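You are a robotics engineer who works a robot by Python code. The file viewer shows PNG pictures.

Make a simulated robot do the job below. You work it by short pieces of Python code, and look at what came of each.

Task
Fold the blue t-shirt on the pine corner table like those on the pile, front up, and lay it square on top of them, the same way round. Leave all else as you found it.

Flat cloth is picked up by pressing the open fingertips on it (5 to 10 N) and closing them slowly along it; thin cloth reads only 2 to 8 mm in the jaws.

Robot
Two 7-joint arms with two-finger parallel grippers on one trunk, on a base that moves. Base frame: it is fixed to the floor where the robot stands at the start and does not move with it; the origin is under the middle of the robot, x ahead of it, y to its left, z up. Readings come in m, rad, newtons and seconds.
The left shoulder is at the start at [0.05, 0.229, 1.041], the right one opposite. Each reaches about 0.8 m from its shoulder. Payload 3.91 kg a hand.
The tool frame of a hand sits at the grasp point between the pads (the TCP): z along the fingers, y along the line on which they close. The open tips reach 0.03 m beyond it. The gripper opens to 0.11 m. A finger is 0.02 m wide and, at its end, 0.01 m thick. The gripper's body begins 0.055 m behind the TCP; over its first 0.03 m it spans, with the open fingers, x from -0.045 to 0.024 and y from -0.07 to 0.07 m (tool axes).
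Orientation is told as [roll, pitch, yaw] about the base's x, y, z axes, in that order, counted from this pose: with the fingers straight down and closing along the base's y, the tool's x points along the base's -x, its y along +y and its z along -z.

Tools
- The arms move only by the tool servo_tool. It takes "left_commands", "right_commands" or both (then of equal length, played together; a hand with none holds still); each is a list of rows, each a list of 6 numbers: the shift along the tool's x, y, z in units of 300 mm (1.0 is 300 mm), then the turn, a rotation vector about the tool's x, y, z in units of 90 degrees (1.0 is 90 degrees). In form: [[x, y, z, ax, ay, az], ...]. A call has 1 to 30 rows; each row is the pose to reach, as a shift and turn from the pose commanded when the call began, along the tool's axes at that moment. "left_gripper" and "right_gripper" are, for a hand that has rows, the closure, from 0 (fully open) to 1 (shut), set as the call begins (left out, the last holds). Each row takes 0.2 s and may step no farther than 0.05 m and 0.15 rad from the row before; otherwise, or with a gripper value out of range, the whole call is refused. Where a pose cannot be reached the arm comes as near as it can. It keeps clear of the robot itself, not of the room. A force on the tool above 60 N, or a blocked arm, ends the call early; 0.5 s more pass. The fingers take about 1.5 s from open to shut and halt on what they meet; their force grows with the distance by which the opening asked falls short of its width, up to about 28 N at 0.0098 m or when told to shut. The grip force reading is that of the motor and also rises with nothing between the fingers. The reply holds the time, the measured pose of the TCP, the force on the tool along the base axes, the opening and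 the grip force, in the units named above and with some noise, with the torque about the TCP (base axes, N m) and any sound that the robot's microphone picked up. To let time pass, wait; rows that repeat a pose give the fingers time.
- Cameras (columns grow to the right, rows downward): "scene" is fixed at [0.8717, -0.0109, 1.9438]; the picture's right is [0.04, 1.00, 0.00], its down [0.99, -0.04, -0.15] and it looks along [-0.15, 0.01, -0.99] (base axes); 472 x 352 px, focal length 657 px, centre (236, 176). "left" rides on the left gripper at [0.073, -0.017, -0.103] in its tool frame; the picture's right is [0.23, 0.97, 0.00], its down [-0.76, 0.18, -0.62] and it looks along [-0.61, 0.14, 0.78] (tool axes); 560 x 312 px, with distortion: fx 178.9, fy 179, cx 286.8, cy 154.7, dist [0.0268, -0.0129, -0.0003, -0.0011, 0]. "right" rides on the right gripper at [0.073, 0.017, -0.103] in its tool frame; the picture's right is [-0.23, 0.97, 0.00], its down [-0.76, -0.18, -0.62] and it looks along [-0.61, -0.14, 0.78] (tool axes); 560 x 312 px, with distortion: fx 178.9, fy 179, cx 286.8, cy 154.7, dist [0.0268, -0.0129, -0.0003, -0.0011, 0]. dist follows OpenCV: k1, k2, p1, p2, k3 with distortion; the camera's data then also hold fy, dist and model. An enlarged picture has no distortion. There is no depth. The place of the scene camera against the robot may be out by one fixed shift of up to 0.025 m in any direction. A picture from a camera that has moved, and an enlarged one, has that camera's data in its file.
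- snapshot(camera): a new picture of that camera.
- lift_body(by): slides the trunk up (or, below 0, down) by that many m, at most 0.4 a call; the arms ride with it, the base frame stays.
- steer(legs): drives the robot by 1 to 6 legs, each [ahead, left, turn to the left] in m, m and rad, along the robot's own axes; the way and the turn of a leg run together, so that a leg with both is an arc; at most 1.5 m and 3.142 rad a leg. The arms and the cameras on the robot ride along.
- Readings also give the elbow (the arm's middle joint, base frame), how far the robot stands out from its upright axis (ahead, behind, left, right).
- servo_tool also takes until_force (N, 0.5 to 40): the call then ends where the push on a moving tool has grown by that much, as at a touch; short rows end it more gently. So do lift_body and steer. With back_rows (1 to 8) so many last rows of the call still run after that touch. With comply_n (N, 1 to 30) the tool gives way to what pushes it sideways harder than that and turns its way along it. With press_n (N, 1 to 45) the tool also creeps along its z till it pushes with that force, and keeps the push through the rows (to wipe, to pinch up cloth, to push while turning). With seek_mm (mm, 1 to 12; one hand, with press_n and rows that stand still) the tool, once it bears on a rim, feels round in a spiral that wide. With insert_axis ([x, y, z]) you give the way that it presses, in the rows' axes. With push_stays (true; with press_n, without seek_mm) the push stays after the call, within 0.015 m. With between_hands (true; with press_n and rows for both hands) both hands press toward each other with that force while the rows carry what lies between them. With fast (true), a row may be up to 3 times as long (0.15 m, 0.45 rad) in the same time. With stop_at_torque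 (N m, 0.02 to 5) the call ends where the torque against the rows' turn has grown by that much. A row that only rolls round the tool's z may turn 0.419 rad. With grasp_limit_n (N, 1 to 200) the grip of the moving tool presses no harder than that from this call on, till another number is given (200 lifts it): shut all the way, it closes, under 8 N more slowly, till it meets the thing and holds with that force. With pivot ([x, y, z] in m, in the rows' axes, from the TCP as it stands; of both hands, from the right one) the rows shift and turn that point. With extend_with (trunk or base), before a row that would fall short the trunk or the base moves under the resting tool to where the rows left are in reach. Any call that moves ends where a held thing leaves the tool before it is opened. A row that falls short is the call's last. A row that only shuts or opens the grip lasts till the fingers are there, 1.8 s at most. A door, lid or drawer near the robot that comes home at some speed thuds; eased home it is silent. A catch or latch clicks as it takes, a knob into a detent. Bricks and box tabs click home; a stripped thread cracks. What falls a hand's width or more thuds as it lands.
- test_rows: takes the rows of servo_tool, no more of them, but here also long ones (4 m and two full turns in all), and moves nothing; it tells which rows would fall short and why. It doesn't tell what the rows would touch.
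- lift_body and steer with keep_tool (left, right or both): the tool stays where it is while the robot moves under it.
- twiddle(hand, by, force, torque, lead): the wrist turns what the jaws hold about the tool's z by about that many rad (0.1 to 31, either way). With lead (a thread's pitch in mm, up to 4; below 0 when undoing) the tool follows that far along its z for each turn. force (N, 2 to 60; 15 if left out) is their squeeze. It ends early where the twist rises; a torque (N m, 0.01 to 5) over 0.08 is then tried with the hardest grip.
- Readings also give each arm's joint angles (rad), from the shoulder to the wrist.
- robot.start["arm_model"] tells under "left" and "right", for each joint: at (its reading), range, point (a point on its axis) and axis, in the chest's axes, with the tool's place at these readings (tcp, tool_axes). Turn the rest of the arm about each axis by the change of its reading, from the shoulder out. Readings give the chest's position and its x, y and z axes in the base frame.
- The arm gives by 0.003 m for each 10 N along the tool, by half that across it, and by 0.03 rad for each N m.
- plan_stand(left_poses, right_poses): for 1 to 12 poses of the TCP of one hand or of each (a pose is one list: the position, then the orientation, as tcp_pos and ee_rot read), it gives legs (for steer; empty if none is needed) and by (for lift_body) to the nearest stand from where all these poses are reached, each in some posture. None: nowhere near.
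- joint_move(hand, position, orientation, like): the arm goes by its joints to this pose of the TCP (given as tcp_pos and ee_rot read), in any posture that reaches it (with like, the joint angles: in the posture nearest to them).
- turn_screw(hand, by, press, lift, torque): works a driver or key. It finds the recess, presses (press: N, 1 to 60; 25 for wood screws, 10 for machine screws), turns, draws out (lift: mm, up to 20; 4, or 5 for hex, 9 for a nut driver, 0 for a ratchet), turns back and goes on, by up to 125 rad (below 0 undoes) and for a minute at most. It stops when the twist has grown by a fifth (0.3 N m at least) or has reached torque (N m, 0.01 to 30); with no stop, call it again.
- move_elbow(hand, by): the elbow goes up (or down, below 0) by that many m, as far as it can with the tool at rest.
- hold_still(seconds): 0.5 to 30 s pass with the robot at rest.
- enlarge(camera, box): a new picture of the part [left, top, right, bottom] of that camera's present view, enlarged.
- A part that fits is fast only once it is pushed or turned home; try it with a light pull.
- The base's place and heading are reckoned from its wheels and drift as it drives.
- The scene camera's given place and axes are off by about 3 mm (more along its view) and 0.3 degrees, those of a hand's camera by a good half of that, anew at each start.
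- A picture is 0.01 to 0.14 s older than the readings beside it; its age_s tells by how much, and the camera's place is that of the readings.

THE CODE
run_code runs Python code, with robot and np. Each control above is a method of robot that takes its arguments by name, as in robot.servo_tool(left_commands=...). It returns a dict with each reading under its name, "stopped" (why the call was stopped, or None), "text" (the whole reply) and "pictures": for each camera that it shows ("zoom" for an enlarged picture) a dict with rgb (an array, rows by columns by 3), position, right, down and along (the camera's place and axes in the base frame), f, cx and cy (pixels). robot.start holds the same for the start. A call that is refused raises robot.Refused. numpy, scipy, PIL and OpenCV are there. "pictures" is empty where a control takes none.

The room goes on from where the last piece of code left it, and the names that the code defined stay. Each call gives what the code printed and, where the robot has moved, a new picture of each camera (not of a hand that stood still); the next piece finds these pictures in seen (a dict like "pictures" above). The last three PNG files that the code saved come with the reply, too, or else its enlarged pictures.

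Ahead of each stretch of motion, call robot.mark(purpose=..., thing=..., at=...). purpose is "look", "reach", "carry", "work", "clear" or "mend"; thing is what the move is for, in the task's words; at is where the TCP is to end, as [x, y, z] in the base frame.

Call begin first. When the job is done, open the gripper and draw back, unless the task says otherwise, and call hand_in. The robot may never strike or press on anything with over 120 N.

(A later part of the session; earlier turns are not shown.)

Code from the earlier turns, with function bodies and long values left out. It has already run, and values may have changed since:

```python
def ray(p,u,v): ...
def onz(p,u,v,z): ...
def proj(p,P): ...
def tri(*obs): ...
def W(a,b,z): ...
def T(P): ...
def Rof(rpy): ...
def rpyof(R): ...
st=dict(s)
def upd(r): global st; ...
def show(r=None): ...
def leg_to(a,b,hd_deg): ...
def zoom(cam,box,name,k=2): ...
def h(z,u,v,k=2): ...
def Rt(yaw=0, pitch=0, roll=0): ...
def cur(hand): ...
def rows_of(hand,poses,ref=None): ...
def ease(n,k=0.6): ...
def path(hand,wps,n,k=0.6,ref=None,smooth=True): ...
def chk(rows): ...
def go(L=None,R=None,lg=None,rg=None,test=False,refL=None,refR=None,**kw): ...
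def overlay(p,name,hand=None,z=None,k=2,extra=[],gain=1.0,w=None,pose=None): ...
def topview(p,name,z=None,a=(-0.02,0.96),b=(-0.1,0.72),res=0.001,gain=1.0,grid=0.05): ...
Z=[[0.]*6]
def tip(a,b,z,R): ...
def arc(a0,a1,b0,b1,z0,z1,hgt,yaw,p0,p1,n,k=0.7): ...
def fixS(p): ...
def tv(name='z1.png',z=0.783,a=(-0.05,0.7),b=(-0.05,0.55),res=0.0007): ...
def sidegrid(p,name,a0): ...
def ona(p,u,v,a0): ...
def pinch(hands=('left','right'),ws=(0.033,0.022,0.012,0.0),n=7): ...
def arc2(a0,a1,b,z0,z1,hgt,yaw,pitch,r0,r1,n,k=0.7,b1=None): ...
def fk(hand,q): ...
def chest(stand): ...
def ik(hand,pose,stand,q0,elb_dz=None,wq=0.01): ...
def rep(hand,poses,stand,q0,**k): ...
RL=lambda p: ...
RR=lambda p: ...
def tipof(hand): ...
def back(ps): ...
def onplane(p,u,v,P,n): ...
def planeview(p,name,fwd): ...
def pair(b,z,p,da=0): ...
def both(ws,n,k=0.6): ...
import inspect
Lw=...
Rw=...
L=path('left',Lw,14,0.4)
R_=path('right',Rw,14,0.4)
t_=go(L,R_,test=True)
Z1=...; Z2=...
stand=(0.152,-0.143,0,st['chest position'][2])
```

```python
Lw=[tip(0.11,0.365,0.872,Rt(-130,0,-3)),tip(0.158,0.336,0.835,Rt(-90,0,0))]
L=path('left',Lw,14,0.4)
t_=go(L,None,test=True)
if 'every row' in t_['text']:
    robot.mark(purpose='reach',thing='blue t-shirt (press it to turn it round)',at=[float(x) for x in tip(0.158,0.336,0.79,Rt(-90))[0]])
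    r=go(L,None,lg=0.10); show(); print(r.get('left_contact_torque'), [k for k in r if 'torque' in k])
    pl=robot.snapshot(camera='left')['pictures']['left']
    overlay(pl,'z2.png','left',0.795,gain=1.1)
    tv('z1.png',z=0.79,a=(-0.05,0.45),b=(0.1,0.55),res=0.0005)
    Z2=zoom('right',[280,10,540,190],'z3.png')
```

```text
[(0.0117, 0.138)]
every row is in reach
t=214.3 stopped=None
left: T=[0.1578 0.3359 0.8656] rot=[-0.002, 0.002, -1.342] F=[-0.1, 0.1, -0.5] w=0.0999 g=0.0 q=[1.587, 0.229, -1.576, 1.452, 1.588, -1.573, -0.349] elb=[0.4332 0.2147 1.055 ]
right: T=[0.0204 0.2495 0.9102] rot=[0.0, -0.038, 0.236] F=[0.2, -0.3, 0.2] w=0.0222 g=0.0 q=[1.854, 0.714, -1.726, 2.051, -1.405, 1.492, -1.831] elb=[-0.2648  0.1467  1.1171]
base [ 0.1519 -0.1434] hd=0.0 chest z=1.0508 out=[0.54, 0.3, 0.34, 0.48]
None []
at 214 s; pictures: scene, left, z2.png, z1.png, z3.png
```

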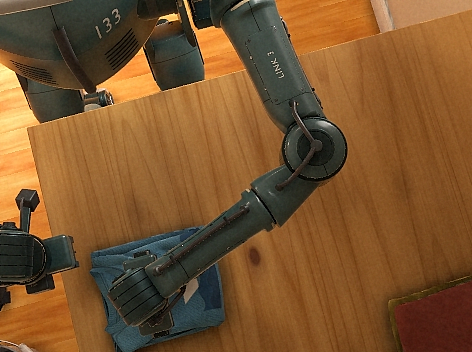

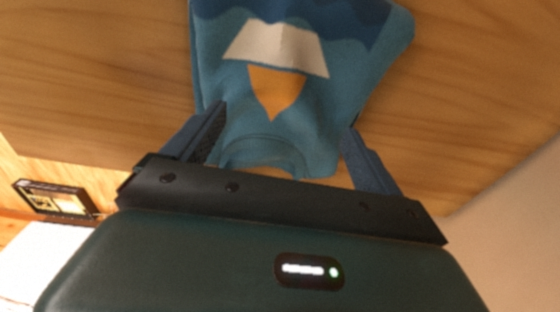

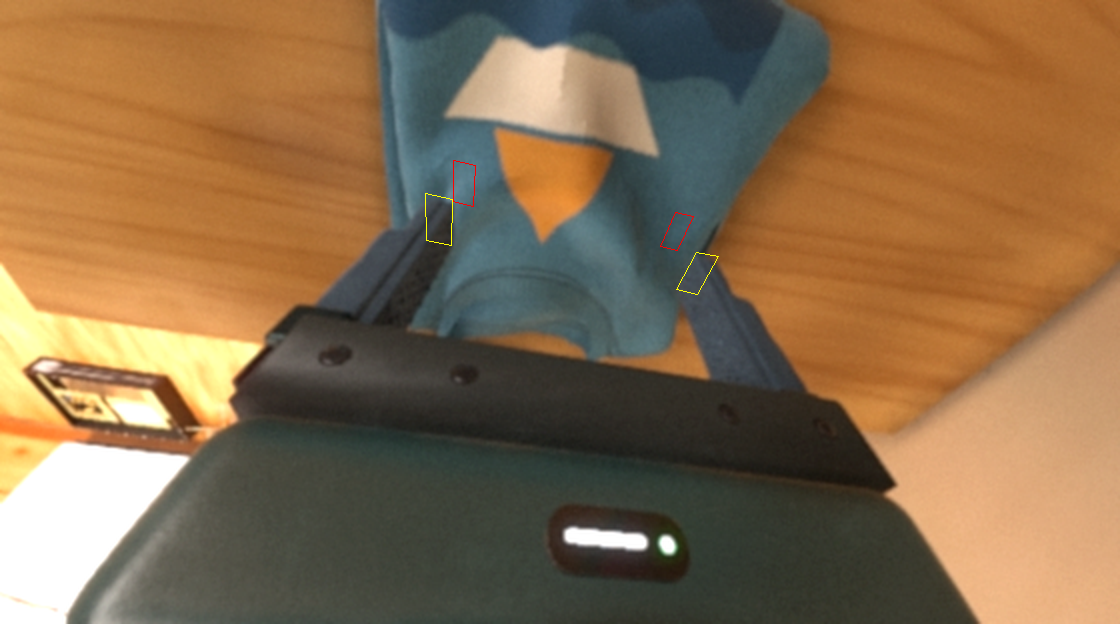

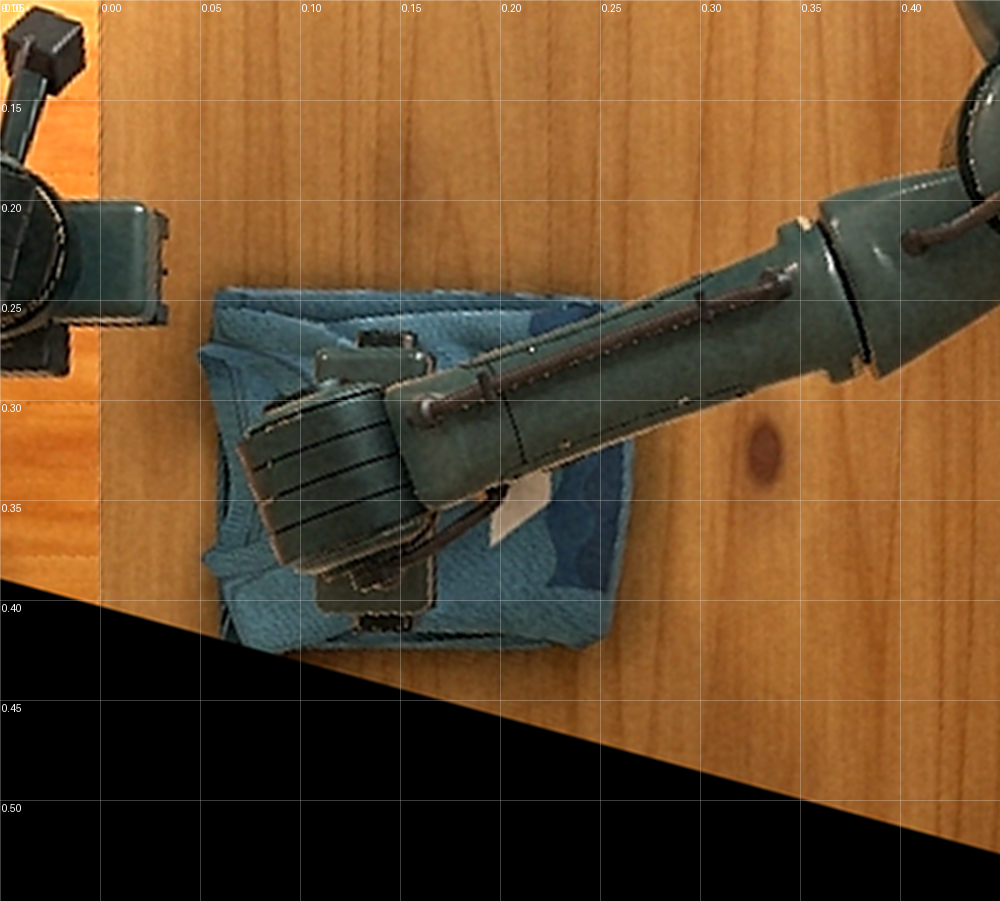

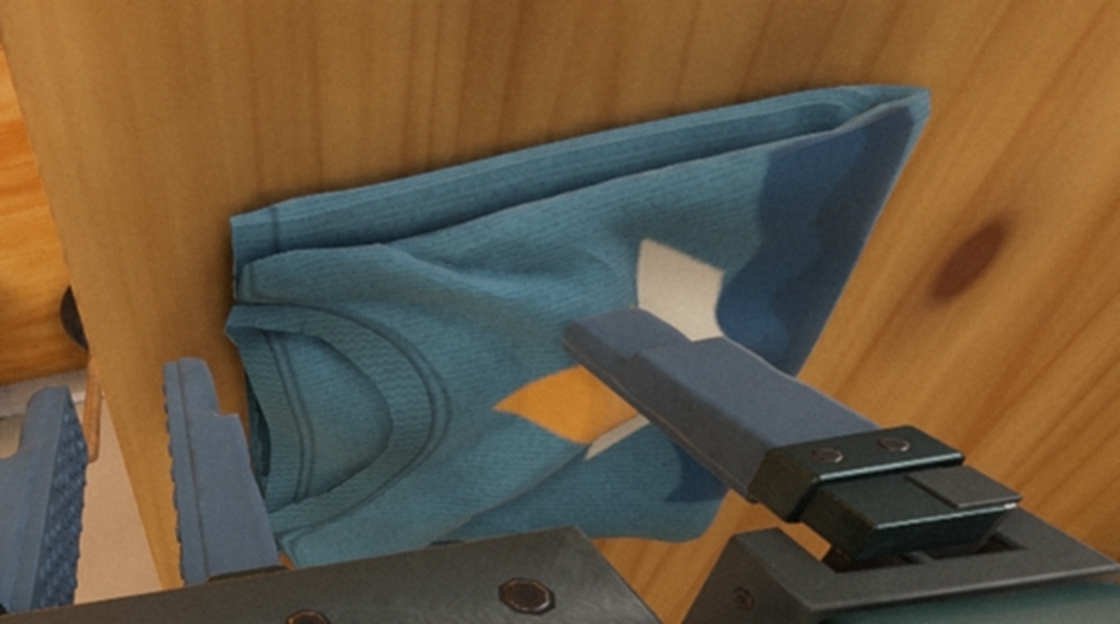

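```python
print(r['text'][:1500])
L=path('left',[tip(0.158,0.333,0.80,Rt(-90)),tip(0.158,0.333,0.778,Rt(-90))],6,0.0)
r=go(L,None,until_force=3); show(); print(tipof('left'))
r=upd(robot.servo_tool(left_commands=Z*4,press_n=5)); show(); print(tipof('left')); print(r['text'][:900])
pl=robot.snapshot(camera='left')['pictures']['left']
overlay(pl,'z2.png','left',0.785,gain=1.1)
Z2=zoom('right',[280,10,540,190],'z3.png')
```

```text
time: 214.3
left_tcp_pos: [0.8844, -0.1527, 0.8656]
left_ee_rot: [-0.002, 0.002, -1.342]
left_contact_force: [-0.1, 0.1, -0.5]
left_moment: [-0.01, -0.03, -0.01]
left_grip_width: 0.0999
left_grasp_force: 0.0
left_joint angles: [1.587, 0.229, -1.576, 1.452, 1.588, -1.573, -0.349]
left_elbow: [0.7039, 0.0881, 1.055]
right_tcp_pos: [0.8314, -0.3061, 0.9102]
right_ee_rot: [0.0, -0.038, 0.236]
right_contact_force: [0.2, -0.3, 0.2]
right_moment: [0.04, 0.03, 0.0]
right_grip_width: 0.0222
right_grasp_force: 0.0
right_joint angles: [1.854, 0.714, -1.726, 2.051, -1.405, 1.492, -1.831]
right_elbow: [0.7959, -0.6072, 1.1171]
left joints allow a turn about the tool's z of: [2.618, -3.316]
trunk travel left (down, up): [-0.27, 0.233]
robot x, y, heading: [0.4189, -0.2671, 0.229]
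stands out: [0.54, 0.3, 0.34, 0.48]
chest position: [0.4207, -0.2659, 1.0508]
chest axes: [[0.974, 0.2266, 0.0], [-0.2266, 0.974, 0.0001], [0.0, -0.0001, 1.0]]
t=217.0 stopped=stopped in row 6 (left hand): the force on the tool changed by as much as was asked; the commanded pose now lies on the row's line, as far along as the tool got
left: T=[0.1581 0.3331 0.8199] rot=[-0.003, 0.0, -1.342] F=[0.1, 0.1, 1.5] w=0.0999 g=0.0 q=[1.506, 0.232, -1.613, 1.456, 1.517, -1.51, -0.344] elb=[0.4333 0.2139 1.03  ]
right: T=[0.0205 0.2492 0.9101] rot=[0.0, -0.038, 0.236] F=[0.0, -0.1, 0.1] w=0.0222 g=0.1 q=[1.854, 0.714, -1.726, 2.051, -1.403, 1.492, -1.831] elb=[-0.2636  0.1471  1.1169]
base [ 0.1519 -0.1434] hd=0.0 chest z=1.0508 out=[0.54, 0.3, 0.34, 0.48]
[0.1581 0.333  0.7899]
t=218.0 stopped=None
left: T=[0.1585 0.3332 0.8184] rot=[-0.003, 0.0, -1.342] F=[0.1, 0.4, 4.0] w=0.0999 g=0.1 q=[1.503, 0.232, -1.613, 1.456, 1.515, -1.506, -0.344] elb=[0.4332 0.2138 1.0289]
right: T=[0.0205 0.2493 0.9102] rot=[0.0, -0.038, 0.236] F=[0.1, -0.3, -0.2] w=0.0222 g=0.0 q=[1.854, 0.714, -1.726, 2.051, -1.405, 1.492, -1.831] elb=[-0.2636  0.1471  1.1169]
base [ 0.1519 -0.1434] hd=0.0 chest z=1.0509 out=[0.54, 0.3, 0.34, 0.48]
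[0.1585 0.3331 0.7884]
time: 218.0
left_tcp_pos: [0.8816, -0.1526, 0.8184]
left_ee_rot: [-0.003, 0.0, -1.342]
left_contact_force: [0.1, 0.4, 4.0]
left_mean force: [0.08, 0.37, 2.87]
left_moment: [-0.08, 0.04, -0.02]
left_grip_width: 0.0999
left_grasp_force: 0.1
left_joint angles: [1.503, 0.232, -1.613, 1.456, 1.515, -1.506, -0.344]
left_elbow: [0.703, 0.0879, 1.0289]
right_tcp_pos: [0.8312, -0.306, 0.9102]
right_ee_rot: [0.0, -0.038, 0.236]
right_contact_force: [0.1, -0.3, -0.2]
right_mean force: [0.09, -0.16, -0.07]
right_moment: [0.04, 0.01, 0.0]
right_grip_width: 0.0222
right_grasp_force: 0.0
right_joint angles: [1.854, 0.714, -1.726, 2.051, -1.405, 1.492, -1.831]
right_elbow: [0.796, -0.6059, 1.1169]
left joints allow a turn about the tool's z of: [2.618, -3.316]
trunk travel left (down, up): [-0.271, 0.232]
robot x, y, heading: [0.4189, -0.2671, 0.229]
stands out: [0.54, 0.3, 0.34, 0.48]
chest position: [
at 218 s; pictures: scene, left, z2.png, z3.png
```

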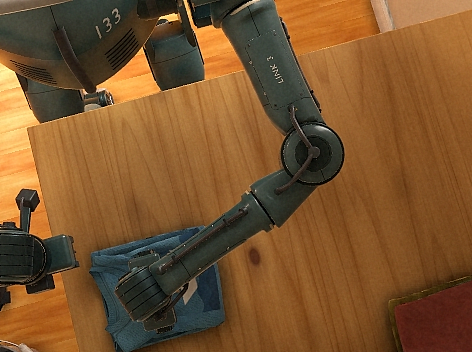

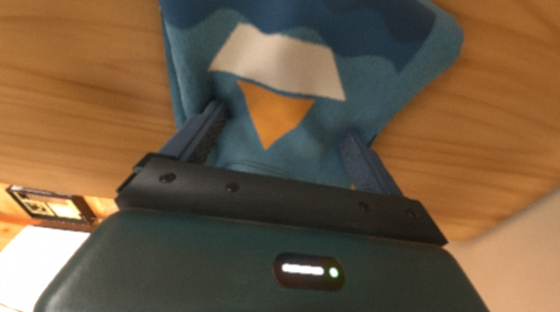

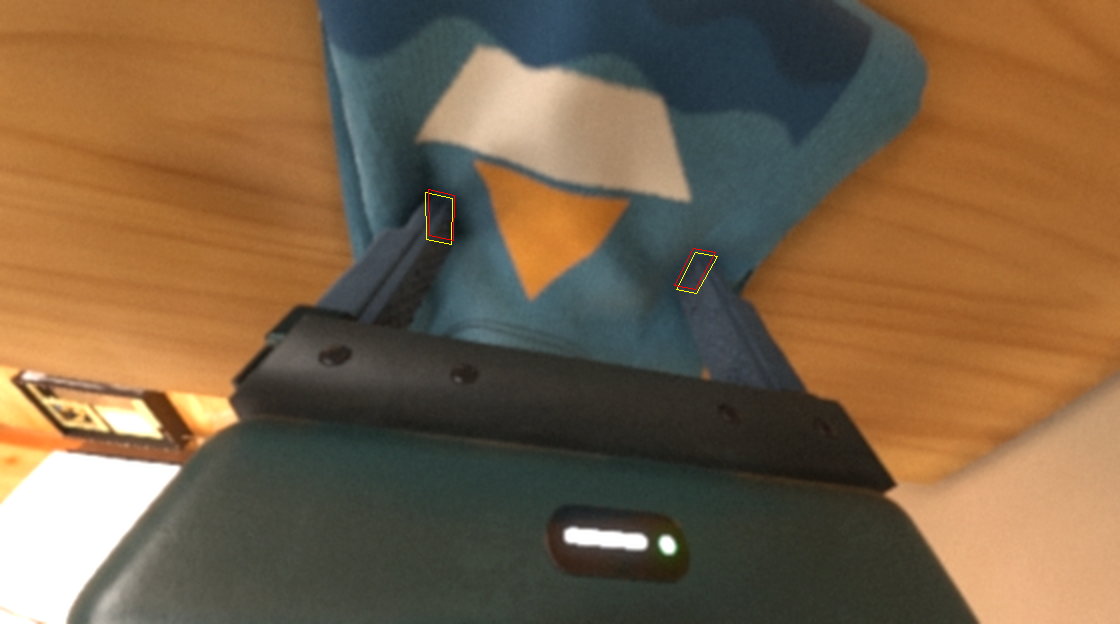

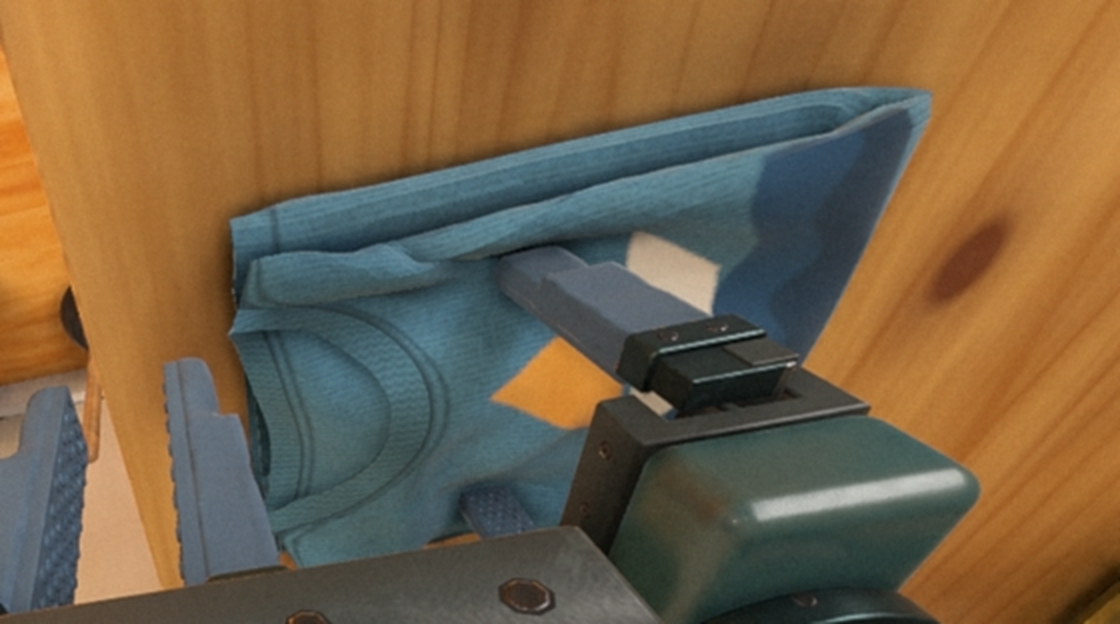

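```python
robot.mark(purpose='carry',thing='blue t-shirt (turn it half round and slide it in front of the pile)',at=[float(x) for x in tip(0.642,0.328,0.788,Rt(90))[0]])
z0=tipof('left')[2]
L=[tip(0.1585+0.03*t,0.333,z0,Rt(-90+14*t)) for t in ease(6,0.6)]
r=go(L,None,press_n=5); show(); print(tipof('left'),r['left_moment'])
pl=robot.snapshot(camera='left')['pictures']['left']
overlay(pl,'z2.png','left',0.785,gain=1.1)
tv('z1.png',z=0.79,a=(-0.05,0.45),b=(0.1,0.55),res=0.0005)
Z2=zoom('right',[280,10,540,190],'z3.png')
```

```text
t=219.6 stopped=None
left: T=[0.1876 0.3323 0.8178] rot=[-0.005, -0.007, -1.098] F=[0.1, -2.0, 5.4] w=0.0999 g=0.3 q=[1.492, 0.325, -1.6, 1.529, 1.504, -1.506, -0.12] elb=[0.4612 0.2078 1.0272]
right: T=[0.0204 0.2492 0.9103] rot=[0.0, -0.038, 0.236] F=[0.2, 0.0, -0.1] w=0.0222 g=0.1 q=[1.854, 0.714, -1.726, 2.051, -1.405, 1.492, -1.831] elb=[-0.2647  0.1468  1.1171]
base [ 0.1519 -0.1434] hd=0.0 chest z=1.0509 out=[0.54, 0.3, 0.37, 0.48]
[0.1873 0.3322 0.7878] [-0.13, 0.08, 0.01]
at 220 s; pictures: scene, left, z2.png, z1.png, z3.png
```

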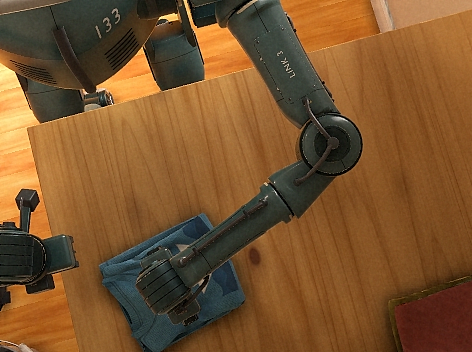

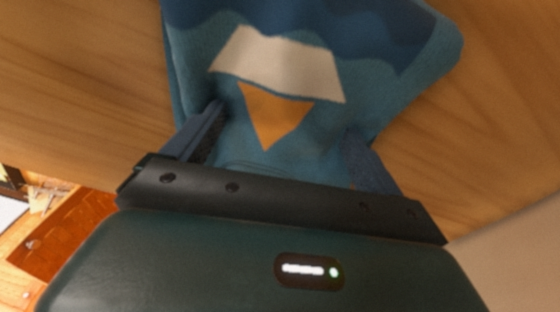

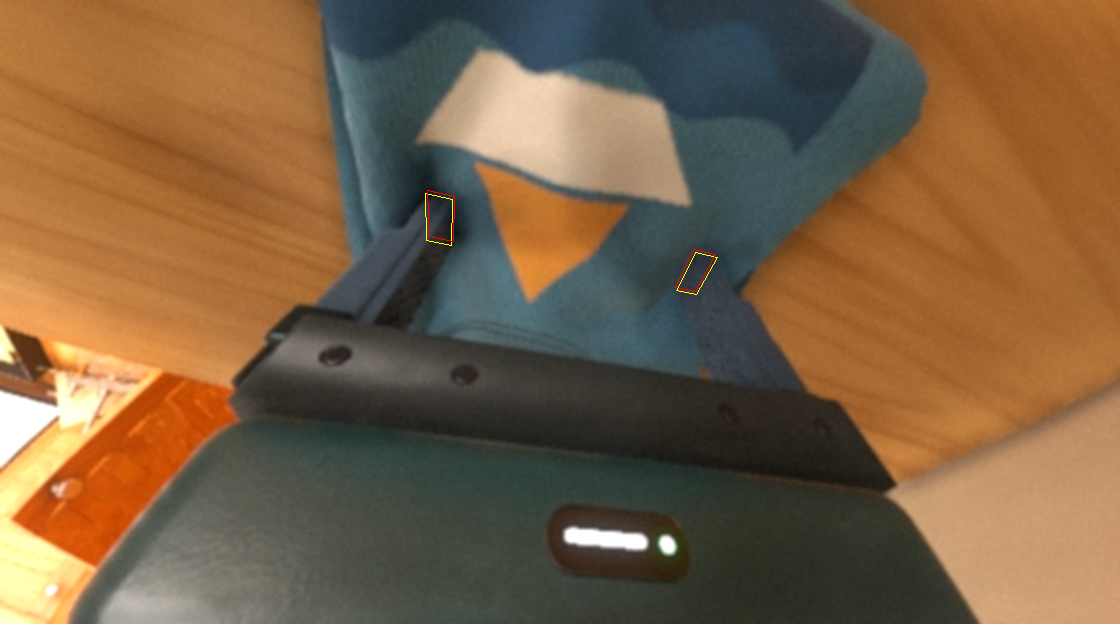

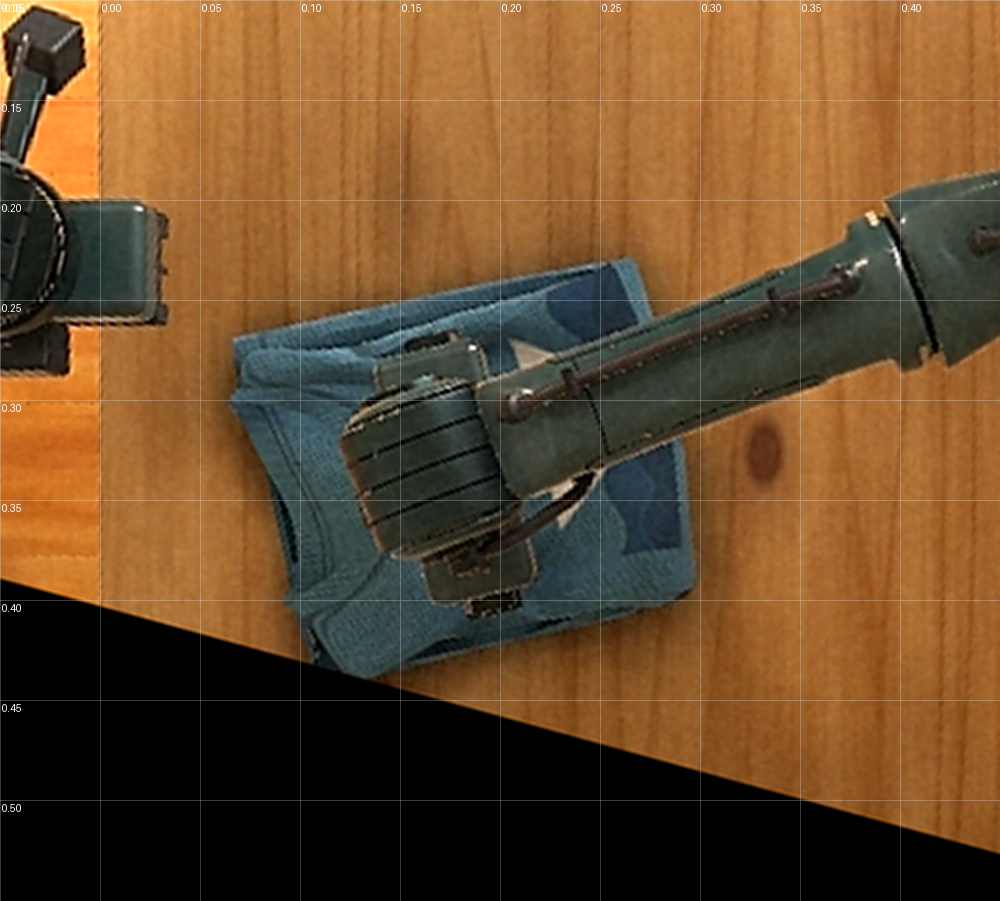

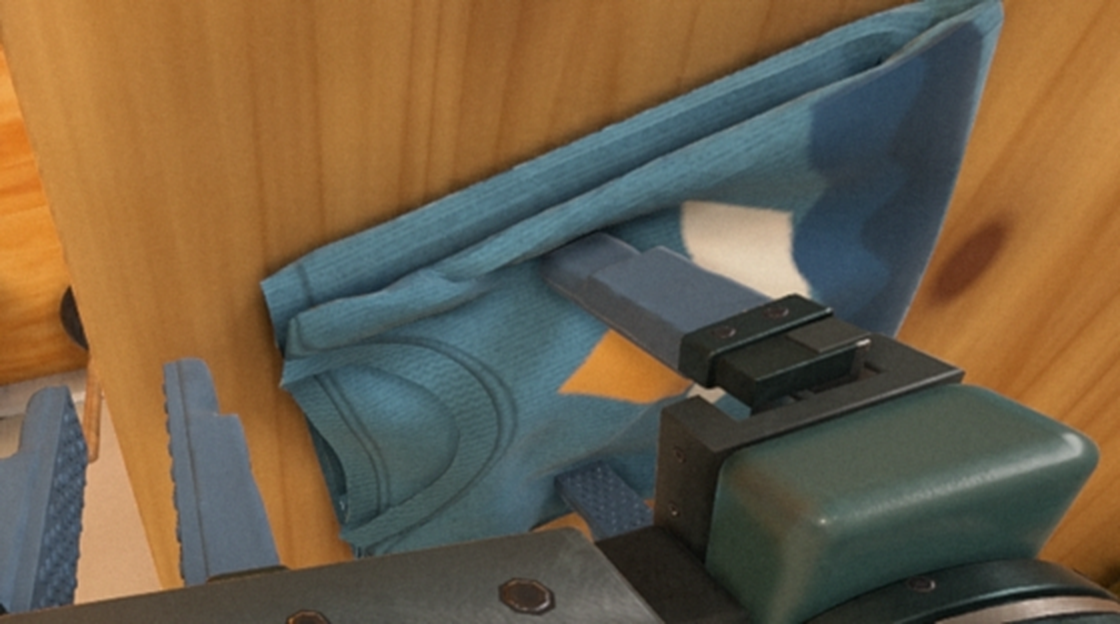

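```python
z0=tipof('left')[2]
L=[tip(0.188+(0.47-0.188)*t,0.333-0.015*t,z0,Rt(-76+150*t)) for t in ease(28,0.35)]
t_=go(L,None,test=True)
if 'every row' in t_['text']:
    r=go(L,None,press_n=5); show(); print(tipof('left'),r['left_moment'])
    pl=robot.snapshot(camera='left')['pictures']['left']
    overlay(pl,'z2.png','left',0.785,gain=1.1)
    tv('z1.png',z=0.79,a=(0.25,0.78),b=(0.1,0.58),res=0.0005)
    Z2=zoom('right',[380,10,560,160],'z3.png')
```

```text
[(0.0121, 0.112)]
every row is in reach
t=225.7 stopped=None
left: T=[0.4701 0.3179 0.818 ] rot=[-0.009, -0.009, 1.52] F=[1.0, -1.0, 3.6] w=0.0999 g=0.0 q=[1.349, 1.068, -1.421, 1.763, 1.447, -1.543, 1.979] elb=[0.6439 0.072  1.017 ]
right: T=[0.0203 0.2492 0.9103] rot=[0.0, -0.038, 0.236] F=[0.1, -0.3, -0.2] w=0.0222 g=0.0 q=[1.854, 0.714, -1.726, 2.051, -1.403, 1.492, -1.833] elb=[-0.2636  0.1473  1.117 ]
base [ 0.1519 -0.1434] hd=0.0 chest z=1.0508 out=[0.53, 0.3, 0.56, 0.48]
[0.4703 0.3183 0.788 ] [-0.07, -0.04, -0.02]
at 227 s; pictures: scene, left, z2.png, z1.png, z3.png
```

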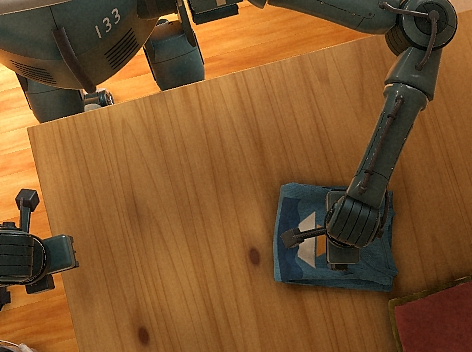

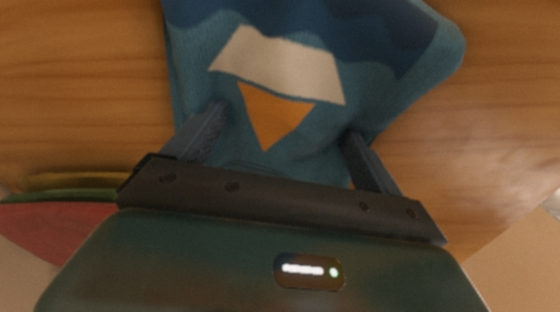

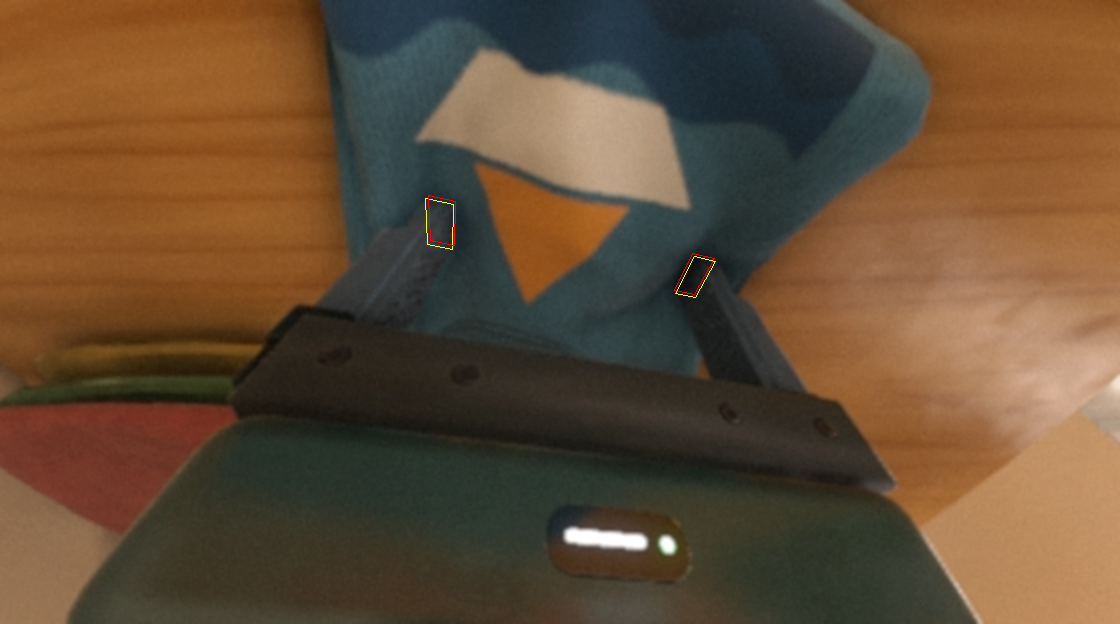

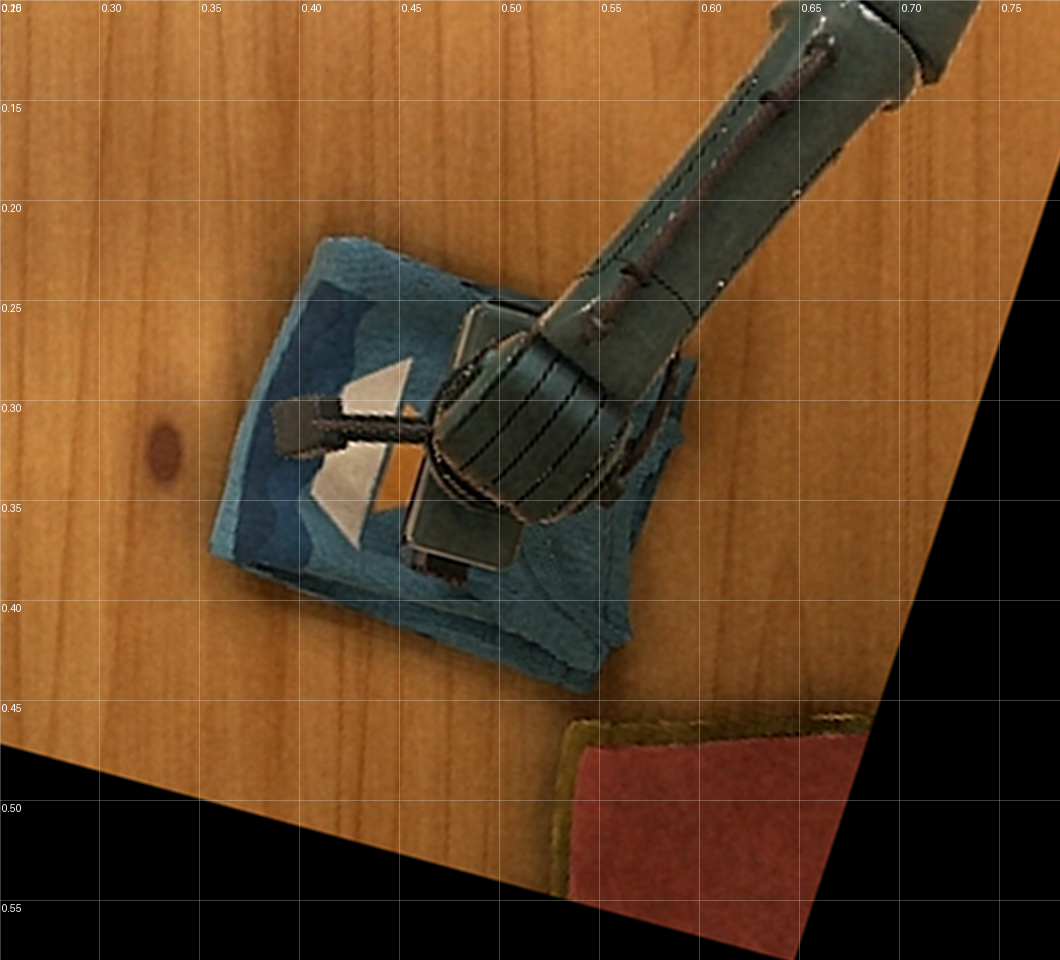

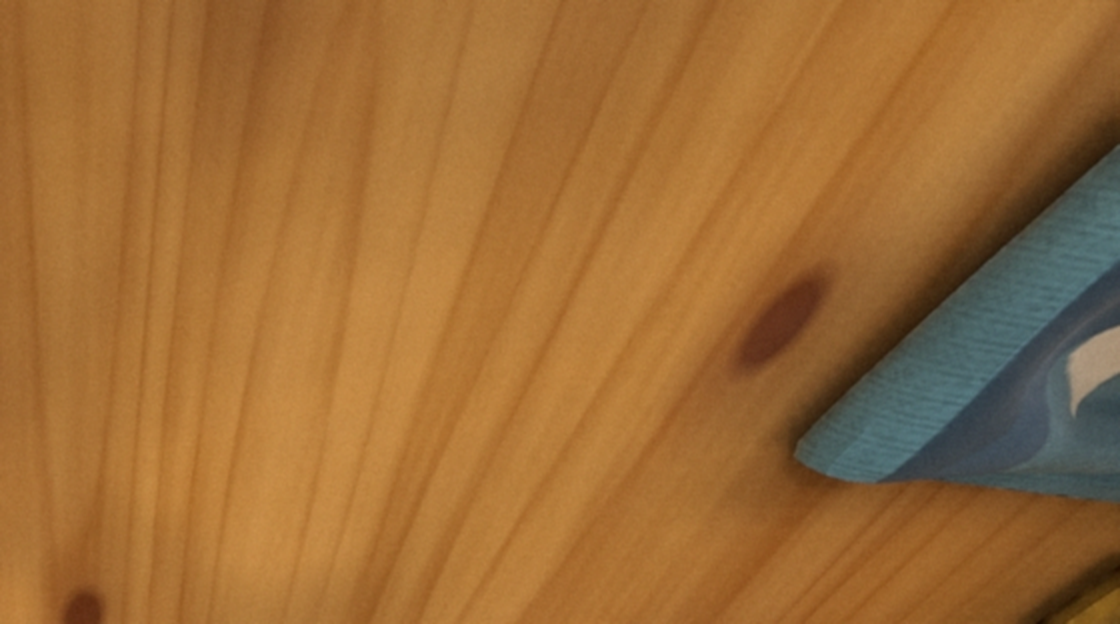

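```python
z0=tipof('left')[2]
L=path('left',[tip(0.53,0.311,z0,Rt(88)),tip(0.635,0.312,z0,Rt(94))],15,0.6)
t_=go(L,None,test=True)
if 'every row' in t_['text']:
    r=go(L,None,press_n=5); show(); print(tipof('left'),r['left_moment'])
    pl=robot.snapshot(camera='left')['pictures']['left']
    overlay(pl,'z2.png','left',0.785,gain=1.3)
    tv('z1.png',z=0.79,a=(0.35,0.82),b=(0.1,0.58),res=0.0005)
```

```text
[(0.0153, 0.047)]
every row is in reach
t=230.5 stopped=None
left: T=[0.6348 0.312  0.8176] rot=[-0.002, 0.001, 1.866] F=[0.2, -1.7, 4.4] w=0.0999 g=0.0 q=[1.292, 1.276, -1.349, 1.475, 1.497, -1.515, 1.827] elb=[0.6728 0.0138 1.0249]
right: T=[0.0201 0.2492 0.9102] rot=[0.0, -0.038, 0.236] F=[0.2, -0.4, -0.2] w=0.0222 g=0.1 q=[1.854, 0.714, -1.726, 2.051, -1.403, 1.492, -1.831] elb=[-0.2636  0.1473  1.117 ]
base [ 0.1519 -0.1434] hd=0.0 chest z=1.0508 out=[0.52, 0.3, 0.58, 0.48]
[0.6348 0.3121 0.7876] [-0.03, -0.1, -0.02]
at 230 s; pictures: scene, left, z2.png, z1.png
```

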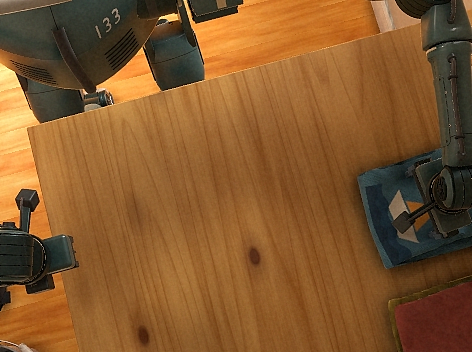

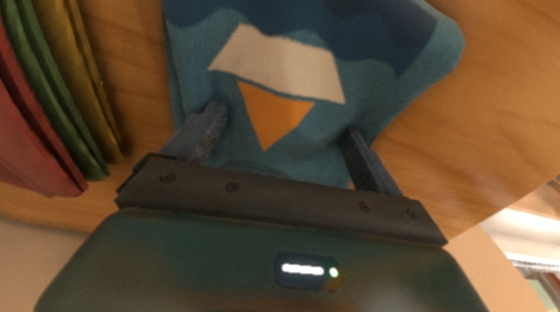

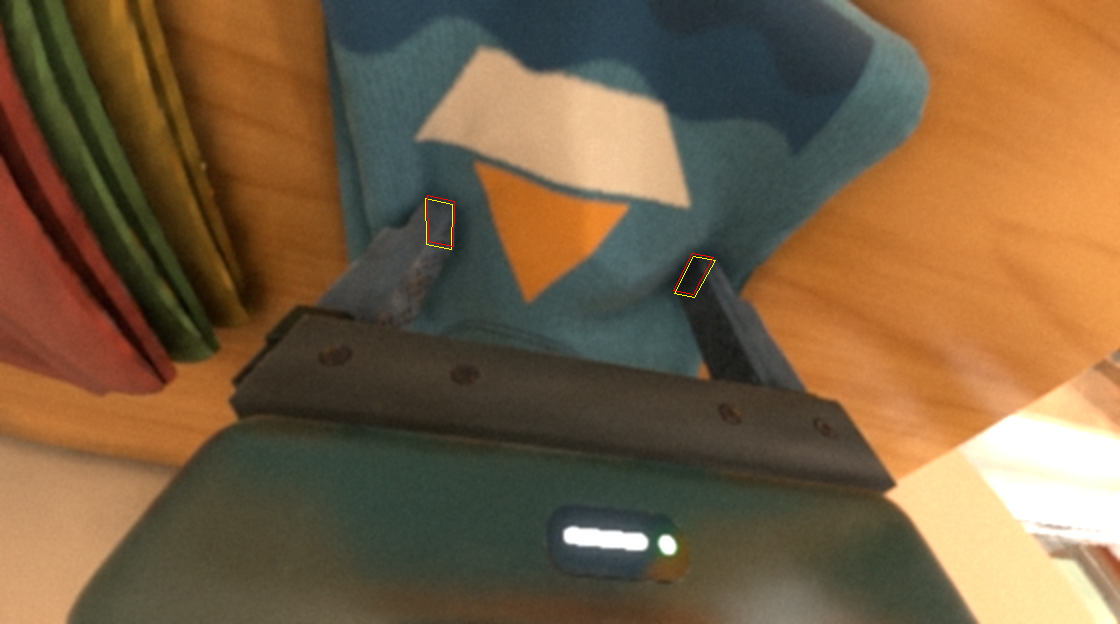

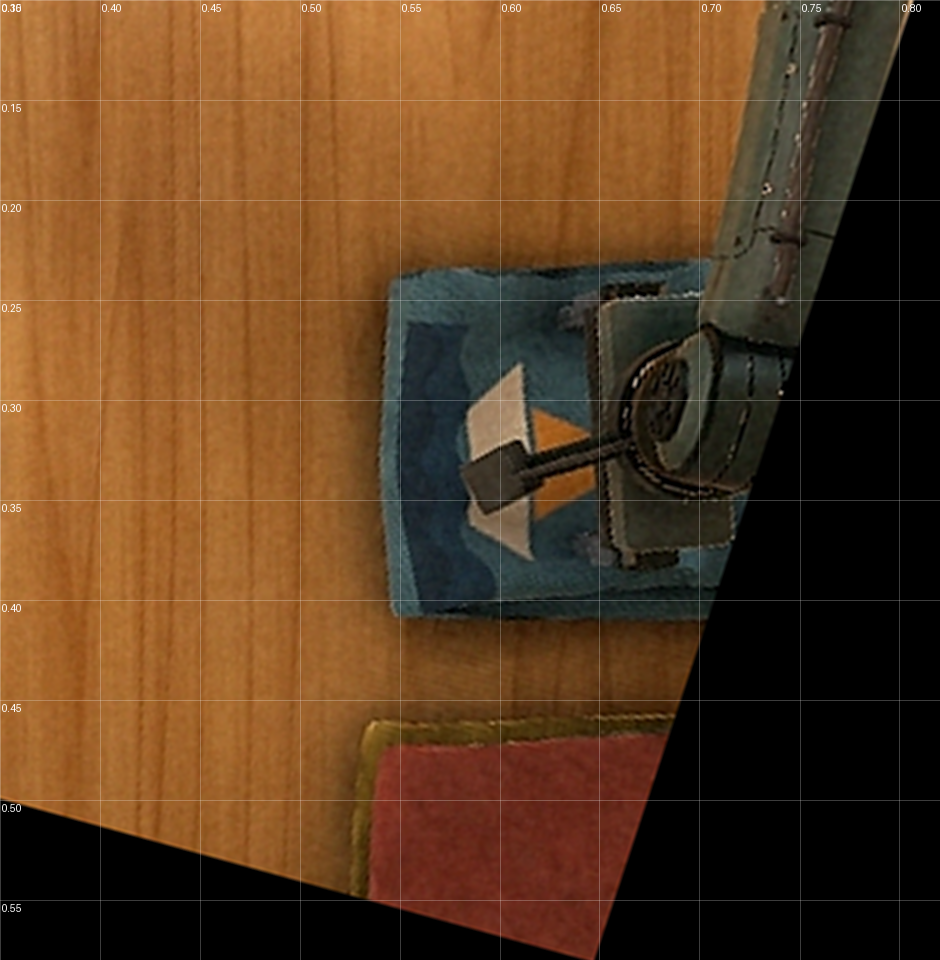

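```python
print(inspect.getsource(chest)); 
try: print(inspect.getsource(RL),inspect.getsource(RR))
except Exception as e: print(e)
ps=fixS(robot.snapshot(camera='scene')['pictures']['scene'])
for u,v in [(372,2),(381,30),(395,5),(400,25),(180,80),(150,60),(205,60)]:
    print((u,v),T(onz(ps,u,v,0.0)).round(3))
def geo(stand,hand):
    c,Rc=chest(stand); return T(c+Rc@np.array([0.05,0.229 if hand=='left' else -0.229,0]))
def minpitch(stand,hand,a,b,z,roll,dmax=0.598):
    S=geo(stand,hand)
    for p in np.arange(-20,80,1.):
        R=Rt(-90,p,roll); w=T(W(a,b,z)-0.22*R[:,2])
        if np.linalg.norm(w-S)<dmax: return p
    return 99
def elb(stand,a,b,z,p,roll=-5):
    S=geo(stand,'left'); R=Rt(-90,p,roll); w=T(W(a,b,z)-0.22*R[:,2]); d=np.linalg.norm(w-S)
    off=np.sqrt(max(0.3055**2-(d/2)**2,0)); return round((S[0]+w[0])/2+off,3),round(d,3)
for sa in (0.44,0.47,0.50,0.53):
  for hd,sb in ((4,-0.128),(7,-0.13),(10,-0.132),(14,-0.135)):
    s=(sa,sb,hd,1.05)
    print(s,[minpitch(s,h_,a,b,0.845,ro) for b in (0.605,0.64) for h_,a,ro in (('left',0.705,-5),('right',0.57,8))],'pinch',minpitch(s,'left',0.705,0.39,0.783,-5),minpitch(s,'right',0.57,0.39,0.783,8),elb(s,0.705,0.39,0.783,-11),elb(s,0.705,0.39,0.783,-17))
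Zs=zoom('scene',[330,0,472,100],'z1.png')
```

```text
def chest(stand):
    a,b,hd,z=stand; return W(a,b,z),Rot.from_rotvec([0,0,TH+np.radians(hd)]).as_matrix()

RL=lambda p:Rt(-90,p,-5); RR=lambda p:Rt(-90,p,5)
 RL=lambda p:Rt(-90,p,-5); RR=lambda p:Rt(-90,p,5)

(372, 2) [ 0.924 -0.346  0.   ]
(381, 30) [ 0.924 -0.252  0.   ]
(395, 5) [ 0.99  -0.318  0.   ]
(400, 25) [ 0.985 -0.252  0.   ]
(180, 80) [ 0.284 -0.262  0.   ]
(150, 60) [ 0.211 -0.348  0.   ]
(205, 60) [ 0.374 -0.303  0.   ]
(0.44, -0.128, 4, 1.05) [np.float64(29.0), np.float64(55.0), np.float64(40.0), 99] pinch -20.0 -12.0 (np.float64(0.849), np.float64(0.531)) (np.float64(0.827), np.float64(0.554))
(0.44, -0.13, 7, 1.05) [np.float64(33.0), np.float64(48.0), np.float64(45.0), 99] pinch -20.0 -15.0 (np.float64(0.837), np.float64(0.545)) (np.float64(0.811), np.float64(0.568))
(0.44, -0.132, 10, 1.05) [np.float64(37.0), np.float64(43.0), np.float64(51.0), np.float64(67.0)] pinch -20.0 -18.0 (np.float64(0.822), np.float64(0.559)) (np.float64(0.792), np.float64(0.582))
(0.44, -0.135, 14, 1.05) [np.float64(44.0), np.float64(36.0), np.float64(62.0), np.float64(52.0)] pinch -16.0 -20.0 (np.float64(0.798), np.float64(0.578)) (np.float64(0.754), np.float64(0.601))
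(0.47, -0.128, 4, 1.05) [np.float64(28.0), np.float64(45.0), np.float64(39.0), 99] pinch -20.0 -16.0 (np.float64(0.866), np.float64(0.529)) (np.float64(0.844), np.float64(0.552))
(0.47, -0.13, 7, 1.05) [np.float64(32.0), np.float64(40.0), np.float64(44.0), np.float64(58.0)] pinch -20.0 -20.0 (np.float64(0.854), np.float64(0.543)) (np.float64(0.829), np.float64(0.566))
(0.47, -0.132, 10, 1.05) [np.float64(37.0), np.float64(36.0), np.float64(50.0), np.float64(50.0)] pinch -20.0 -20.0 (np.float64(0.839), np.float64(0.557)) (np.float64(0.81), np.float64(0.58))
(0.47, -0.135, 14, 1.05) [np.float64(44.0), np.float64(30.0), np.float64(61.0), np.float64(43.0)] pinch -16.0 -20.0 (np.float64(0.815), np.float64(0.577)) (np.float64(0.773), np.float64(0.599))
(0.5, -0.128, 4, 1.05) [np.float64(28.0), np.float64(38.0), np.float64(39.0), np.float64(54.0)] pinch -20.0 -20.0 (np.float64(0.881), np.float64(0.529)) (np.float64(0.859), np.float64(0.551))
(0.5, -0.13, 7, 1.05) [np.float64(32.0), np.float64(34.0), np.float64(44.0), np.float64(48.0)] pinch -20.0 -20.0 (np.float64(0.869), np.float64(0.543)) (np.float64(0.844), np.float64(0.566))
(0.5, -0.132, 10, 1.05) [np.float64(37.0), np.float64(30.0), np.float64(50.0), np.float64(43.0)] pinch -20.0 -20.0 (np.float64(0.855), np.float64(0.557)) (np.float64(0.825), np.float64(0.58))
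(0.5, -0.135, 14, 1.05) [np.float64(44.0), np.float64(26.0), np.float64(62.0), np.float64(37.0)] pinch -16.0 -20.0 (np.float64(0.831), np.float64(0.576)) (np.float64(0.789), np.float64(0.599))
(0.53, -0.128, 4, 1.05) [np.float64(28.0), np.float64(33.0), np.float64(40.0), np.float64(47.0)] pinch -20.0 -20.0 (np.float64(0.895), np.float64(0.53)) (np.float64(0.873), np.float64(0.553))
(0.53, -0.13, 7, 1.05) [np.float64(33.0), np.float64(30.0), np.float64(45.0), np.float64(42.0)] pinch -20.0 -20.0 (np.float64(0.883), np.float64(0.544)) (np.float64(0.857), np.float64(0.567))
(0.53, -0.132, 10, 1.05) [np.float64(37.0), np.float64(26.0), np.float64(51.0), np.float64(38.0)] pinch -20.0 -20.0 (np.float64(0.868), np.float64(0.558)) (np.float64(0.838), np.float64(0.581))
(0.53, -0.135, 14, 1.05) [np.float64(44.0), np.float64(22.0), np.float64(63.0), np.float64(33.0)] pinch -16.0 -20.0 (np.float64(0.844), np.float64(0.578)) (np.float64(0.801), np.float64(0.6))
at 230 s; pictures: z1.png
```

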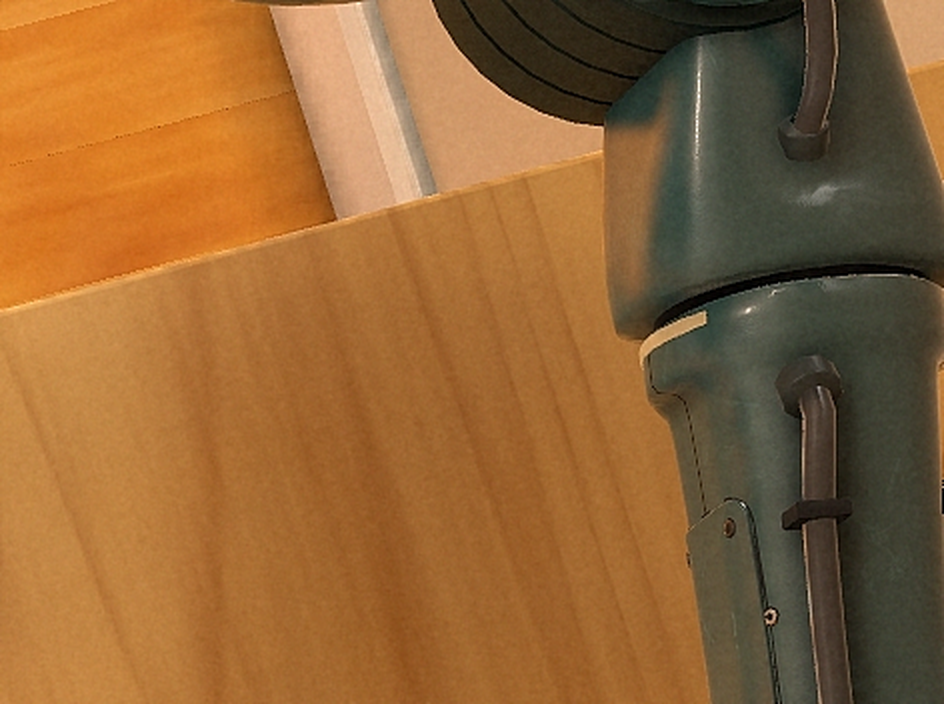

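```python
S1=(0.485,-0.131,9.0,1.05)
RL=lambda p:Rt(-90,p,-3); RR=lambda p:Rt(-90,p,8)
def from_stand(pose,Sa,Sb):
    ca,Ra=chest(Sa); cb,Rb=chest(Sb); M=Rb@Ra.T
    return cb+M@(pose[0]-ca),M@pose[1]
S0=(0.1519,-0.1434,0.0,1.05)
Rtgt=from_stand(tip(0.45,0.375,0.875,RR(-14)),S1,S0); print(T(Rtgt[0]))
n=30
L=[]
zs=[0.795,0.810,0.827]
for z in zs: L.append(tip(0.635,0.312,z,Rt(94)))
m=n-3
for t in ease(m,0.3):
    L.append(tip(0.635-0.015*t,0.312+0.070*t,0.827+0.048*(1-(1-t)**3),Rt(94-184*t,-13*t*t,-3*t)))
R_=path('right',[Rtgt],n,0.7)
t_=go(L,R_,test=True)
q=rep('left',[L[-1]],S0,[1.4,1.1,-1.5,0.7,1.5,-1.5,-1.2])
q=rep('left',[L[-1],tip(0.708,0.385,0.80,RL(-14)),tip(0.708,0.389,0.783,RL(-14)),tip(0.708,0.389,0.783,RL(-17)),tip(0.705,0.43,0.85,RL(-6)),tip(0.70,0.50,0.862,RL(10)),tip(0.70,0.605,0.845,RL(36)),tip(0.70,0.64,0.845,RL(48))],S1,q)
q=rep('right',[tip(0.45,0.375,0.875,RR(-14)),tip(0.573,0.385,0.80,RR(-14)),tip(0.573,0.389,0.783,RR(-17)),tip(0.57,0.43,0.85,RR(-6)),tip(0.565,0.50,0.862,RR(10)),tip(0.565,0.605,0.845,RR(36)),tip(0.565,0.64,0.845,RR(48))],S1,[1.7,0.3,-1.6,1.2,-1.5,1.5,0.0])
```

```text
[0.033  0.3574 0.9038]
[(0.017, 0.14), (0.0051, 0.081)]
left hand would fall short: row 30 (row 30: joint 6, 7 at its end (1 is at the shoulder); short by 0.001 m and 1.693 rad; another posture of the arm reaches the last pose; with extend_with the robot looks for a place from which the rows are in reach)
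l [0.622 0.389 0.904] err 0.0 0.0 q [ 1.62  0.81 -1.5   0.74  1.55 -1.9  -1.64] elb [0.591 0.135 1.062] wr [0.631 0.432 1.089]
l [0.622 0.389 0.904] err 0.0 0.0 q [ 1.58  0.16 -1.44  0.98  1.69 -1.83 -0.89] elb [0.797 0.183 1.056] wr [0.631 0.432 1.089]
l [0.71  0.392 0.829] err 0.0 0.0 q [ 1.47  0.32 -1.5   0.98  1.63 -1.74 -1.07] elb [0.845 0.165 1.021] wr [0.719 0.438 1.013]
l [0.71  0.396 0.812] err 0.0 0.0 q [ 1.44  0.3  -1.51  0.94  1.62 -1.71 -1.09] elb [0.839 0.167 1.013] wr [0.719 0.442 0.996]
l [0.71  0.398 0.812] err 0.0 0.0 q [ 1.45  0.25 -1.51  0.84  1.63 -1.76 -1.14] elb [0.824 0.172 1.013] wr [0.719 0.453 0.993]
l [0.707 0.433 0.88 ] err 0.0 0.0 q [ 1.56  0.26 -1.47  0.86  1.6  -1.71 -1.12] elb [0.827 0.174 1.05 ] wr [0.716 0.453 1.068]
l [0.702 0.495 0.892] err 0.0 0.0 q [ 1.58  0.21 -1.48  0.77  1.49 -1.47 -1.16] elb [0.811 0.179 1.056] wr [0.711 0.462 1.078]
l [0.701 0.587 0.869] err 0.0 0.0 q [ 1.51  0.13 -1.51  0.61  1.31 -0.94 -1.17] elb [0.786 0.185 1.031] wr [0.709 0.476 1.023]
l [0.701 0.618 0.865] err 0.0 0.0 q [ 1.46  0.1  -1.54  0.57  1.19 -0.69 -1.09] elb [0.779 0.186 1.017] wr [0.708 0.477 0.992]
r [0.446 0.382 0.904] err 0.0 0.0 q [ 1.6   0.51 -1.51  1.36 -1.28  1.67 -0.55] elb [0.178 0.252 1.061] wr [0.42  0.428 1.086]
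r [0.569 0.392 0.829] err 0.0 0.0 q [ 1.49  0.11 -1.56  0.97 -1.35  1.54 -0.59] elb [0.3   0.262 1.026] wr [0.543 0.438 1.011]
r [0.569 0.398 0.811] err 0.0 0.0 q [ 1.46  0.06 -1.56  0.83 -1.33  1.57 -0.67] elb [0.316 0.259 1.016] wr [0.544 0.453 0.991]
r [0.566 0.433 0.88 ] err 0.0 0.0 q [ 1.6   0.09 -1.56  0.88 -1.4   1.55 -0.63] elb [0.308 0.262 1.058] wr [0.54  0.453 1.067]
r [0.561 0.495 0.891] err 0.0 0.0 q [ 1.64  0.08 -1.61  0.83 -1.55  1.37 -0.65] elb [0.311 0.261 1.07 ] wr [0.535 0.462 1.077]
r [0.562 0.587 0.869] err 0.0 0.0 q [ 1.58 -0.   -1.76  0.66 -1.85  0.97 -0.55] elb [0.336 0.257 1.05 ] wr [0.54  0.476 1.021]
r [0.562 0.618 0.865] err 0.0 0.0 q [ 1.55 -0.05 -1.85  0.6  -2.05  0.8  -0.38] elb [0.348 0.254 1.038] wr [0.545 0.477 0.991]
at 230 s; pictures: scene
```

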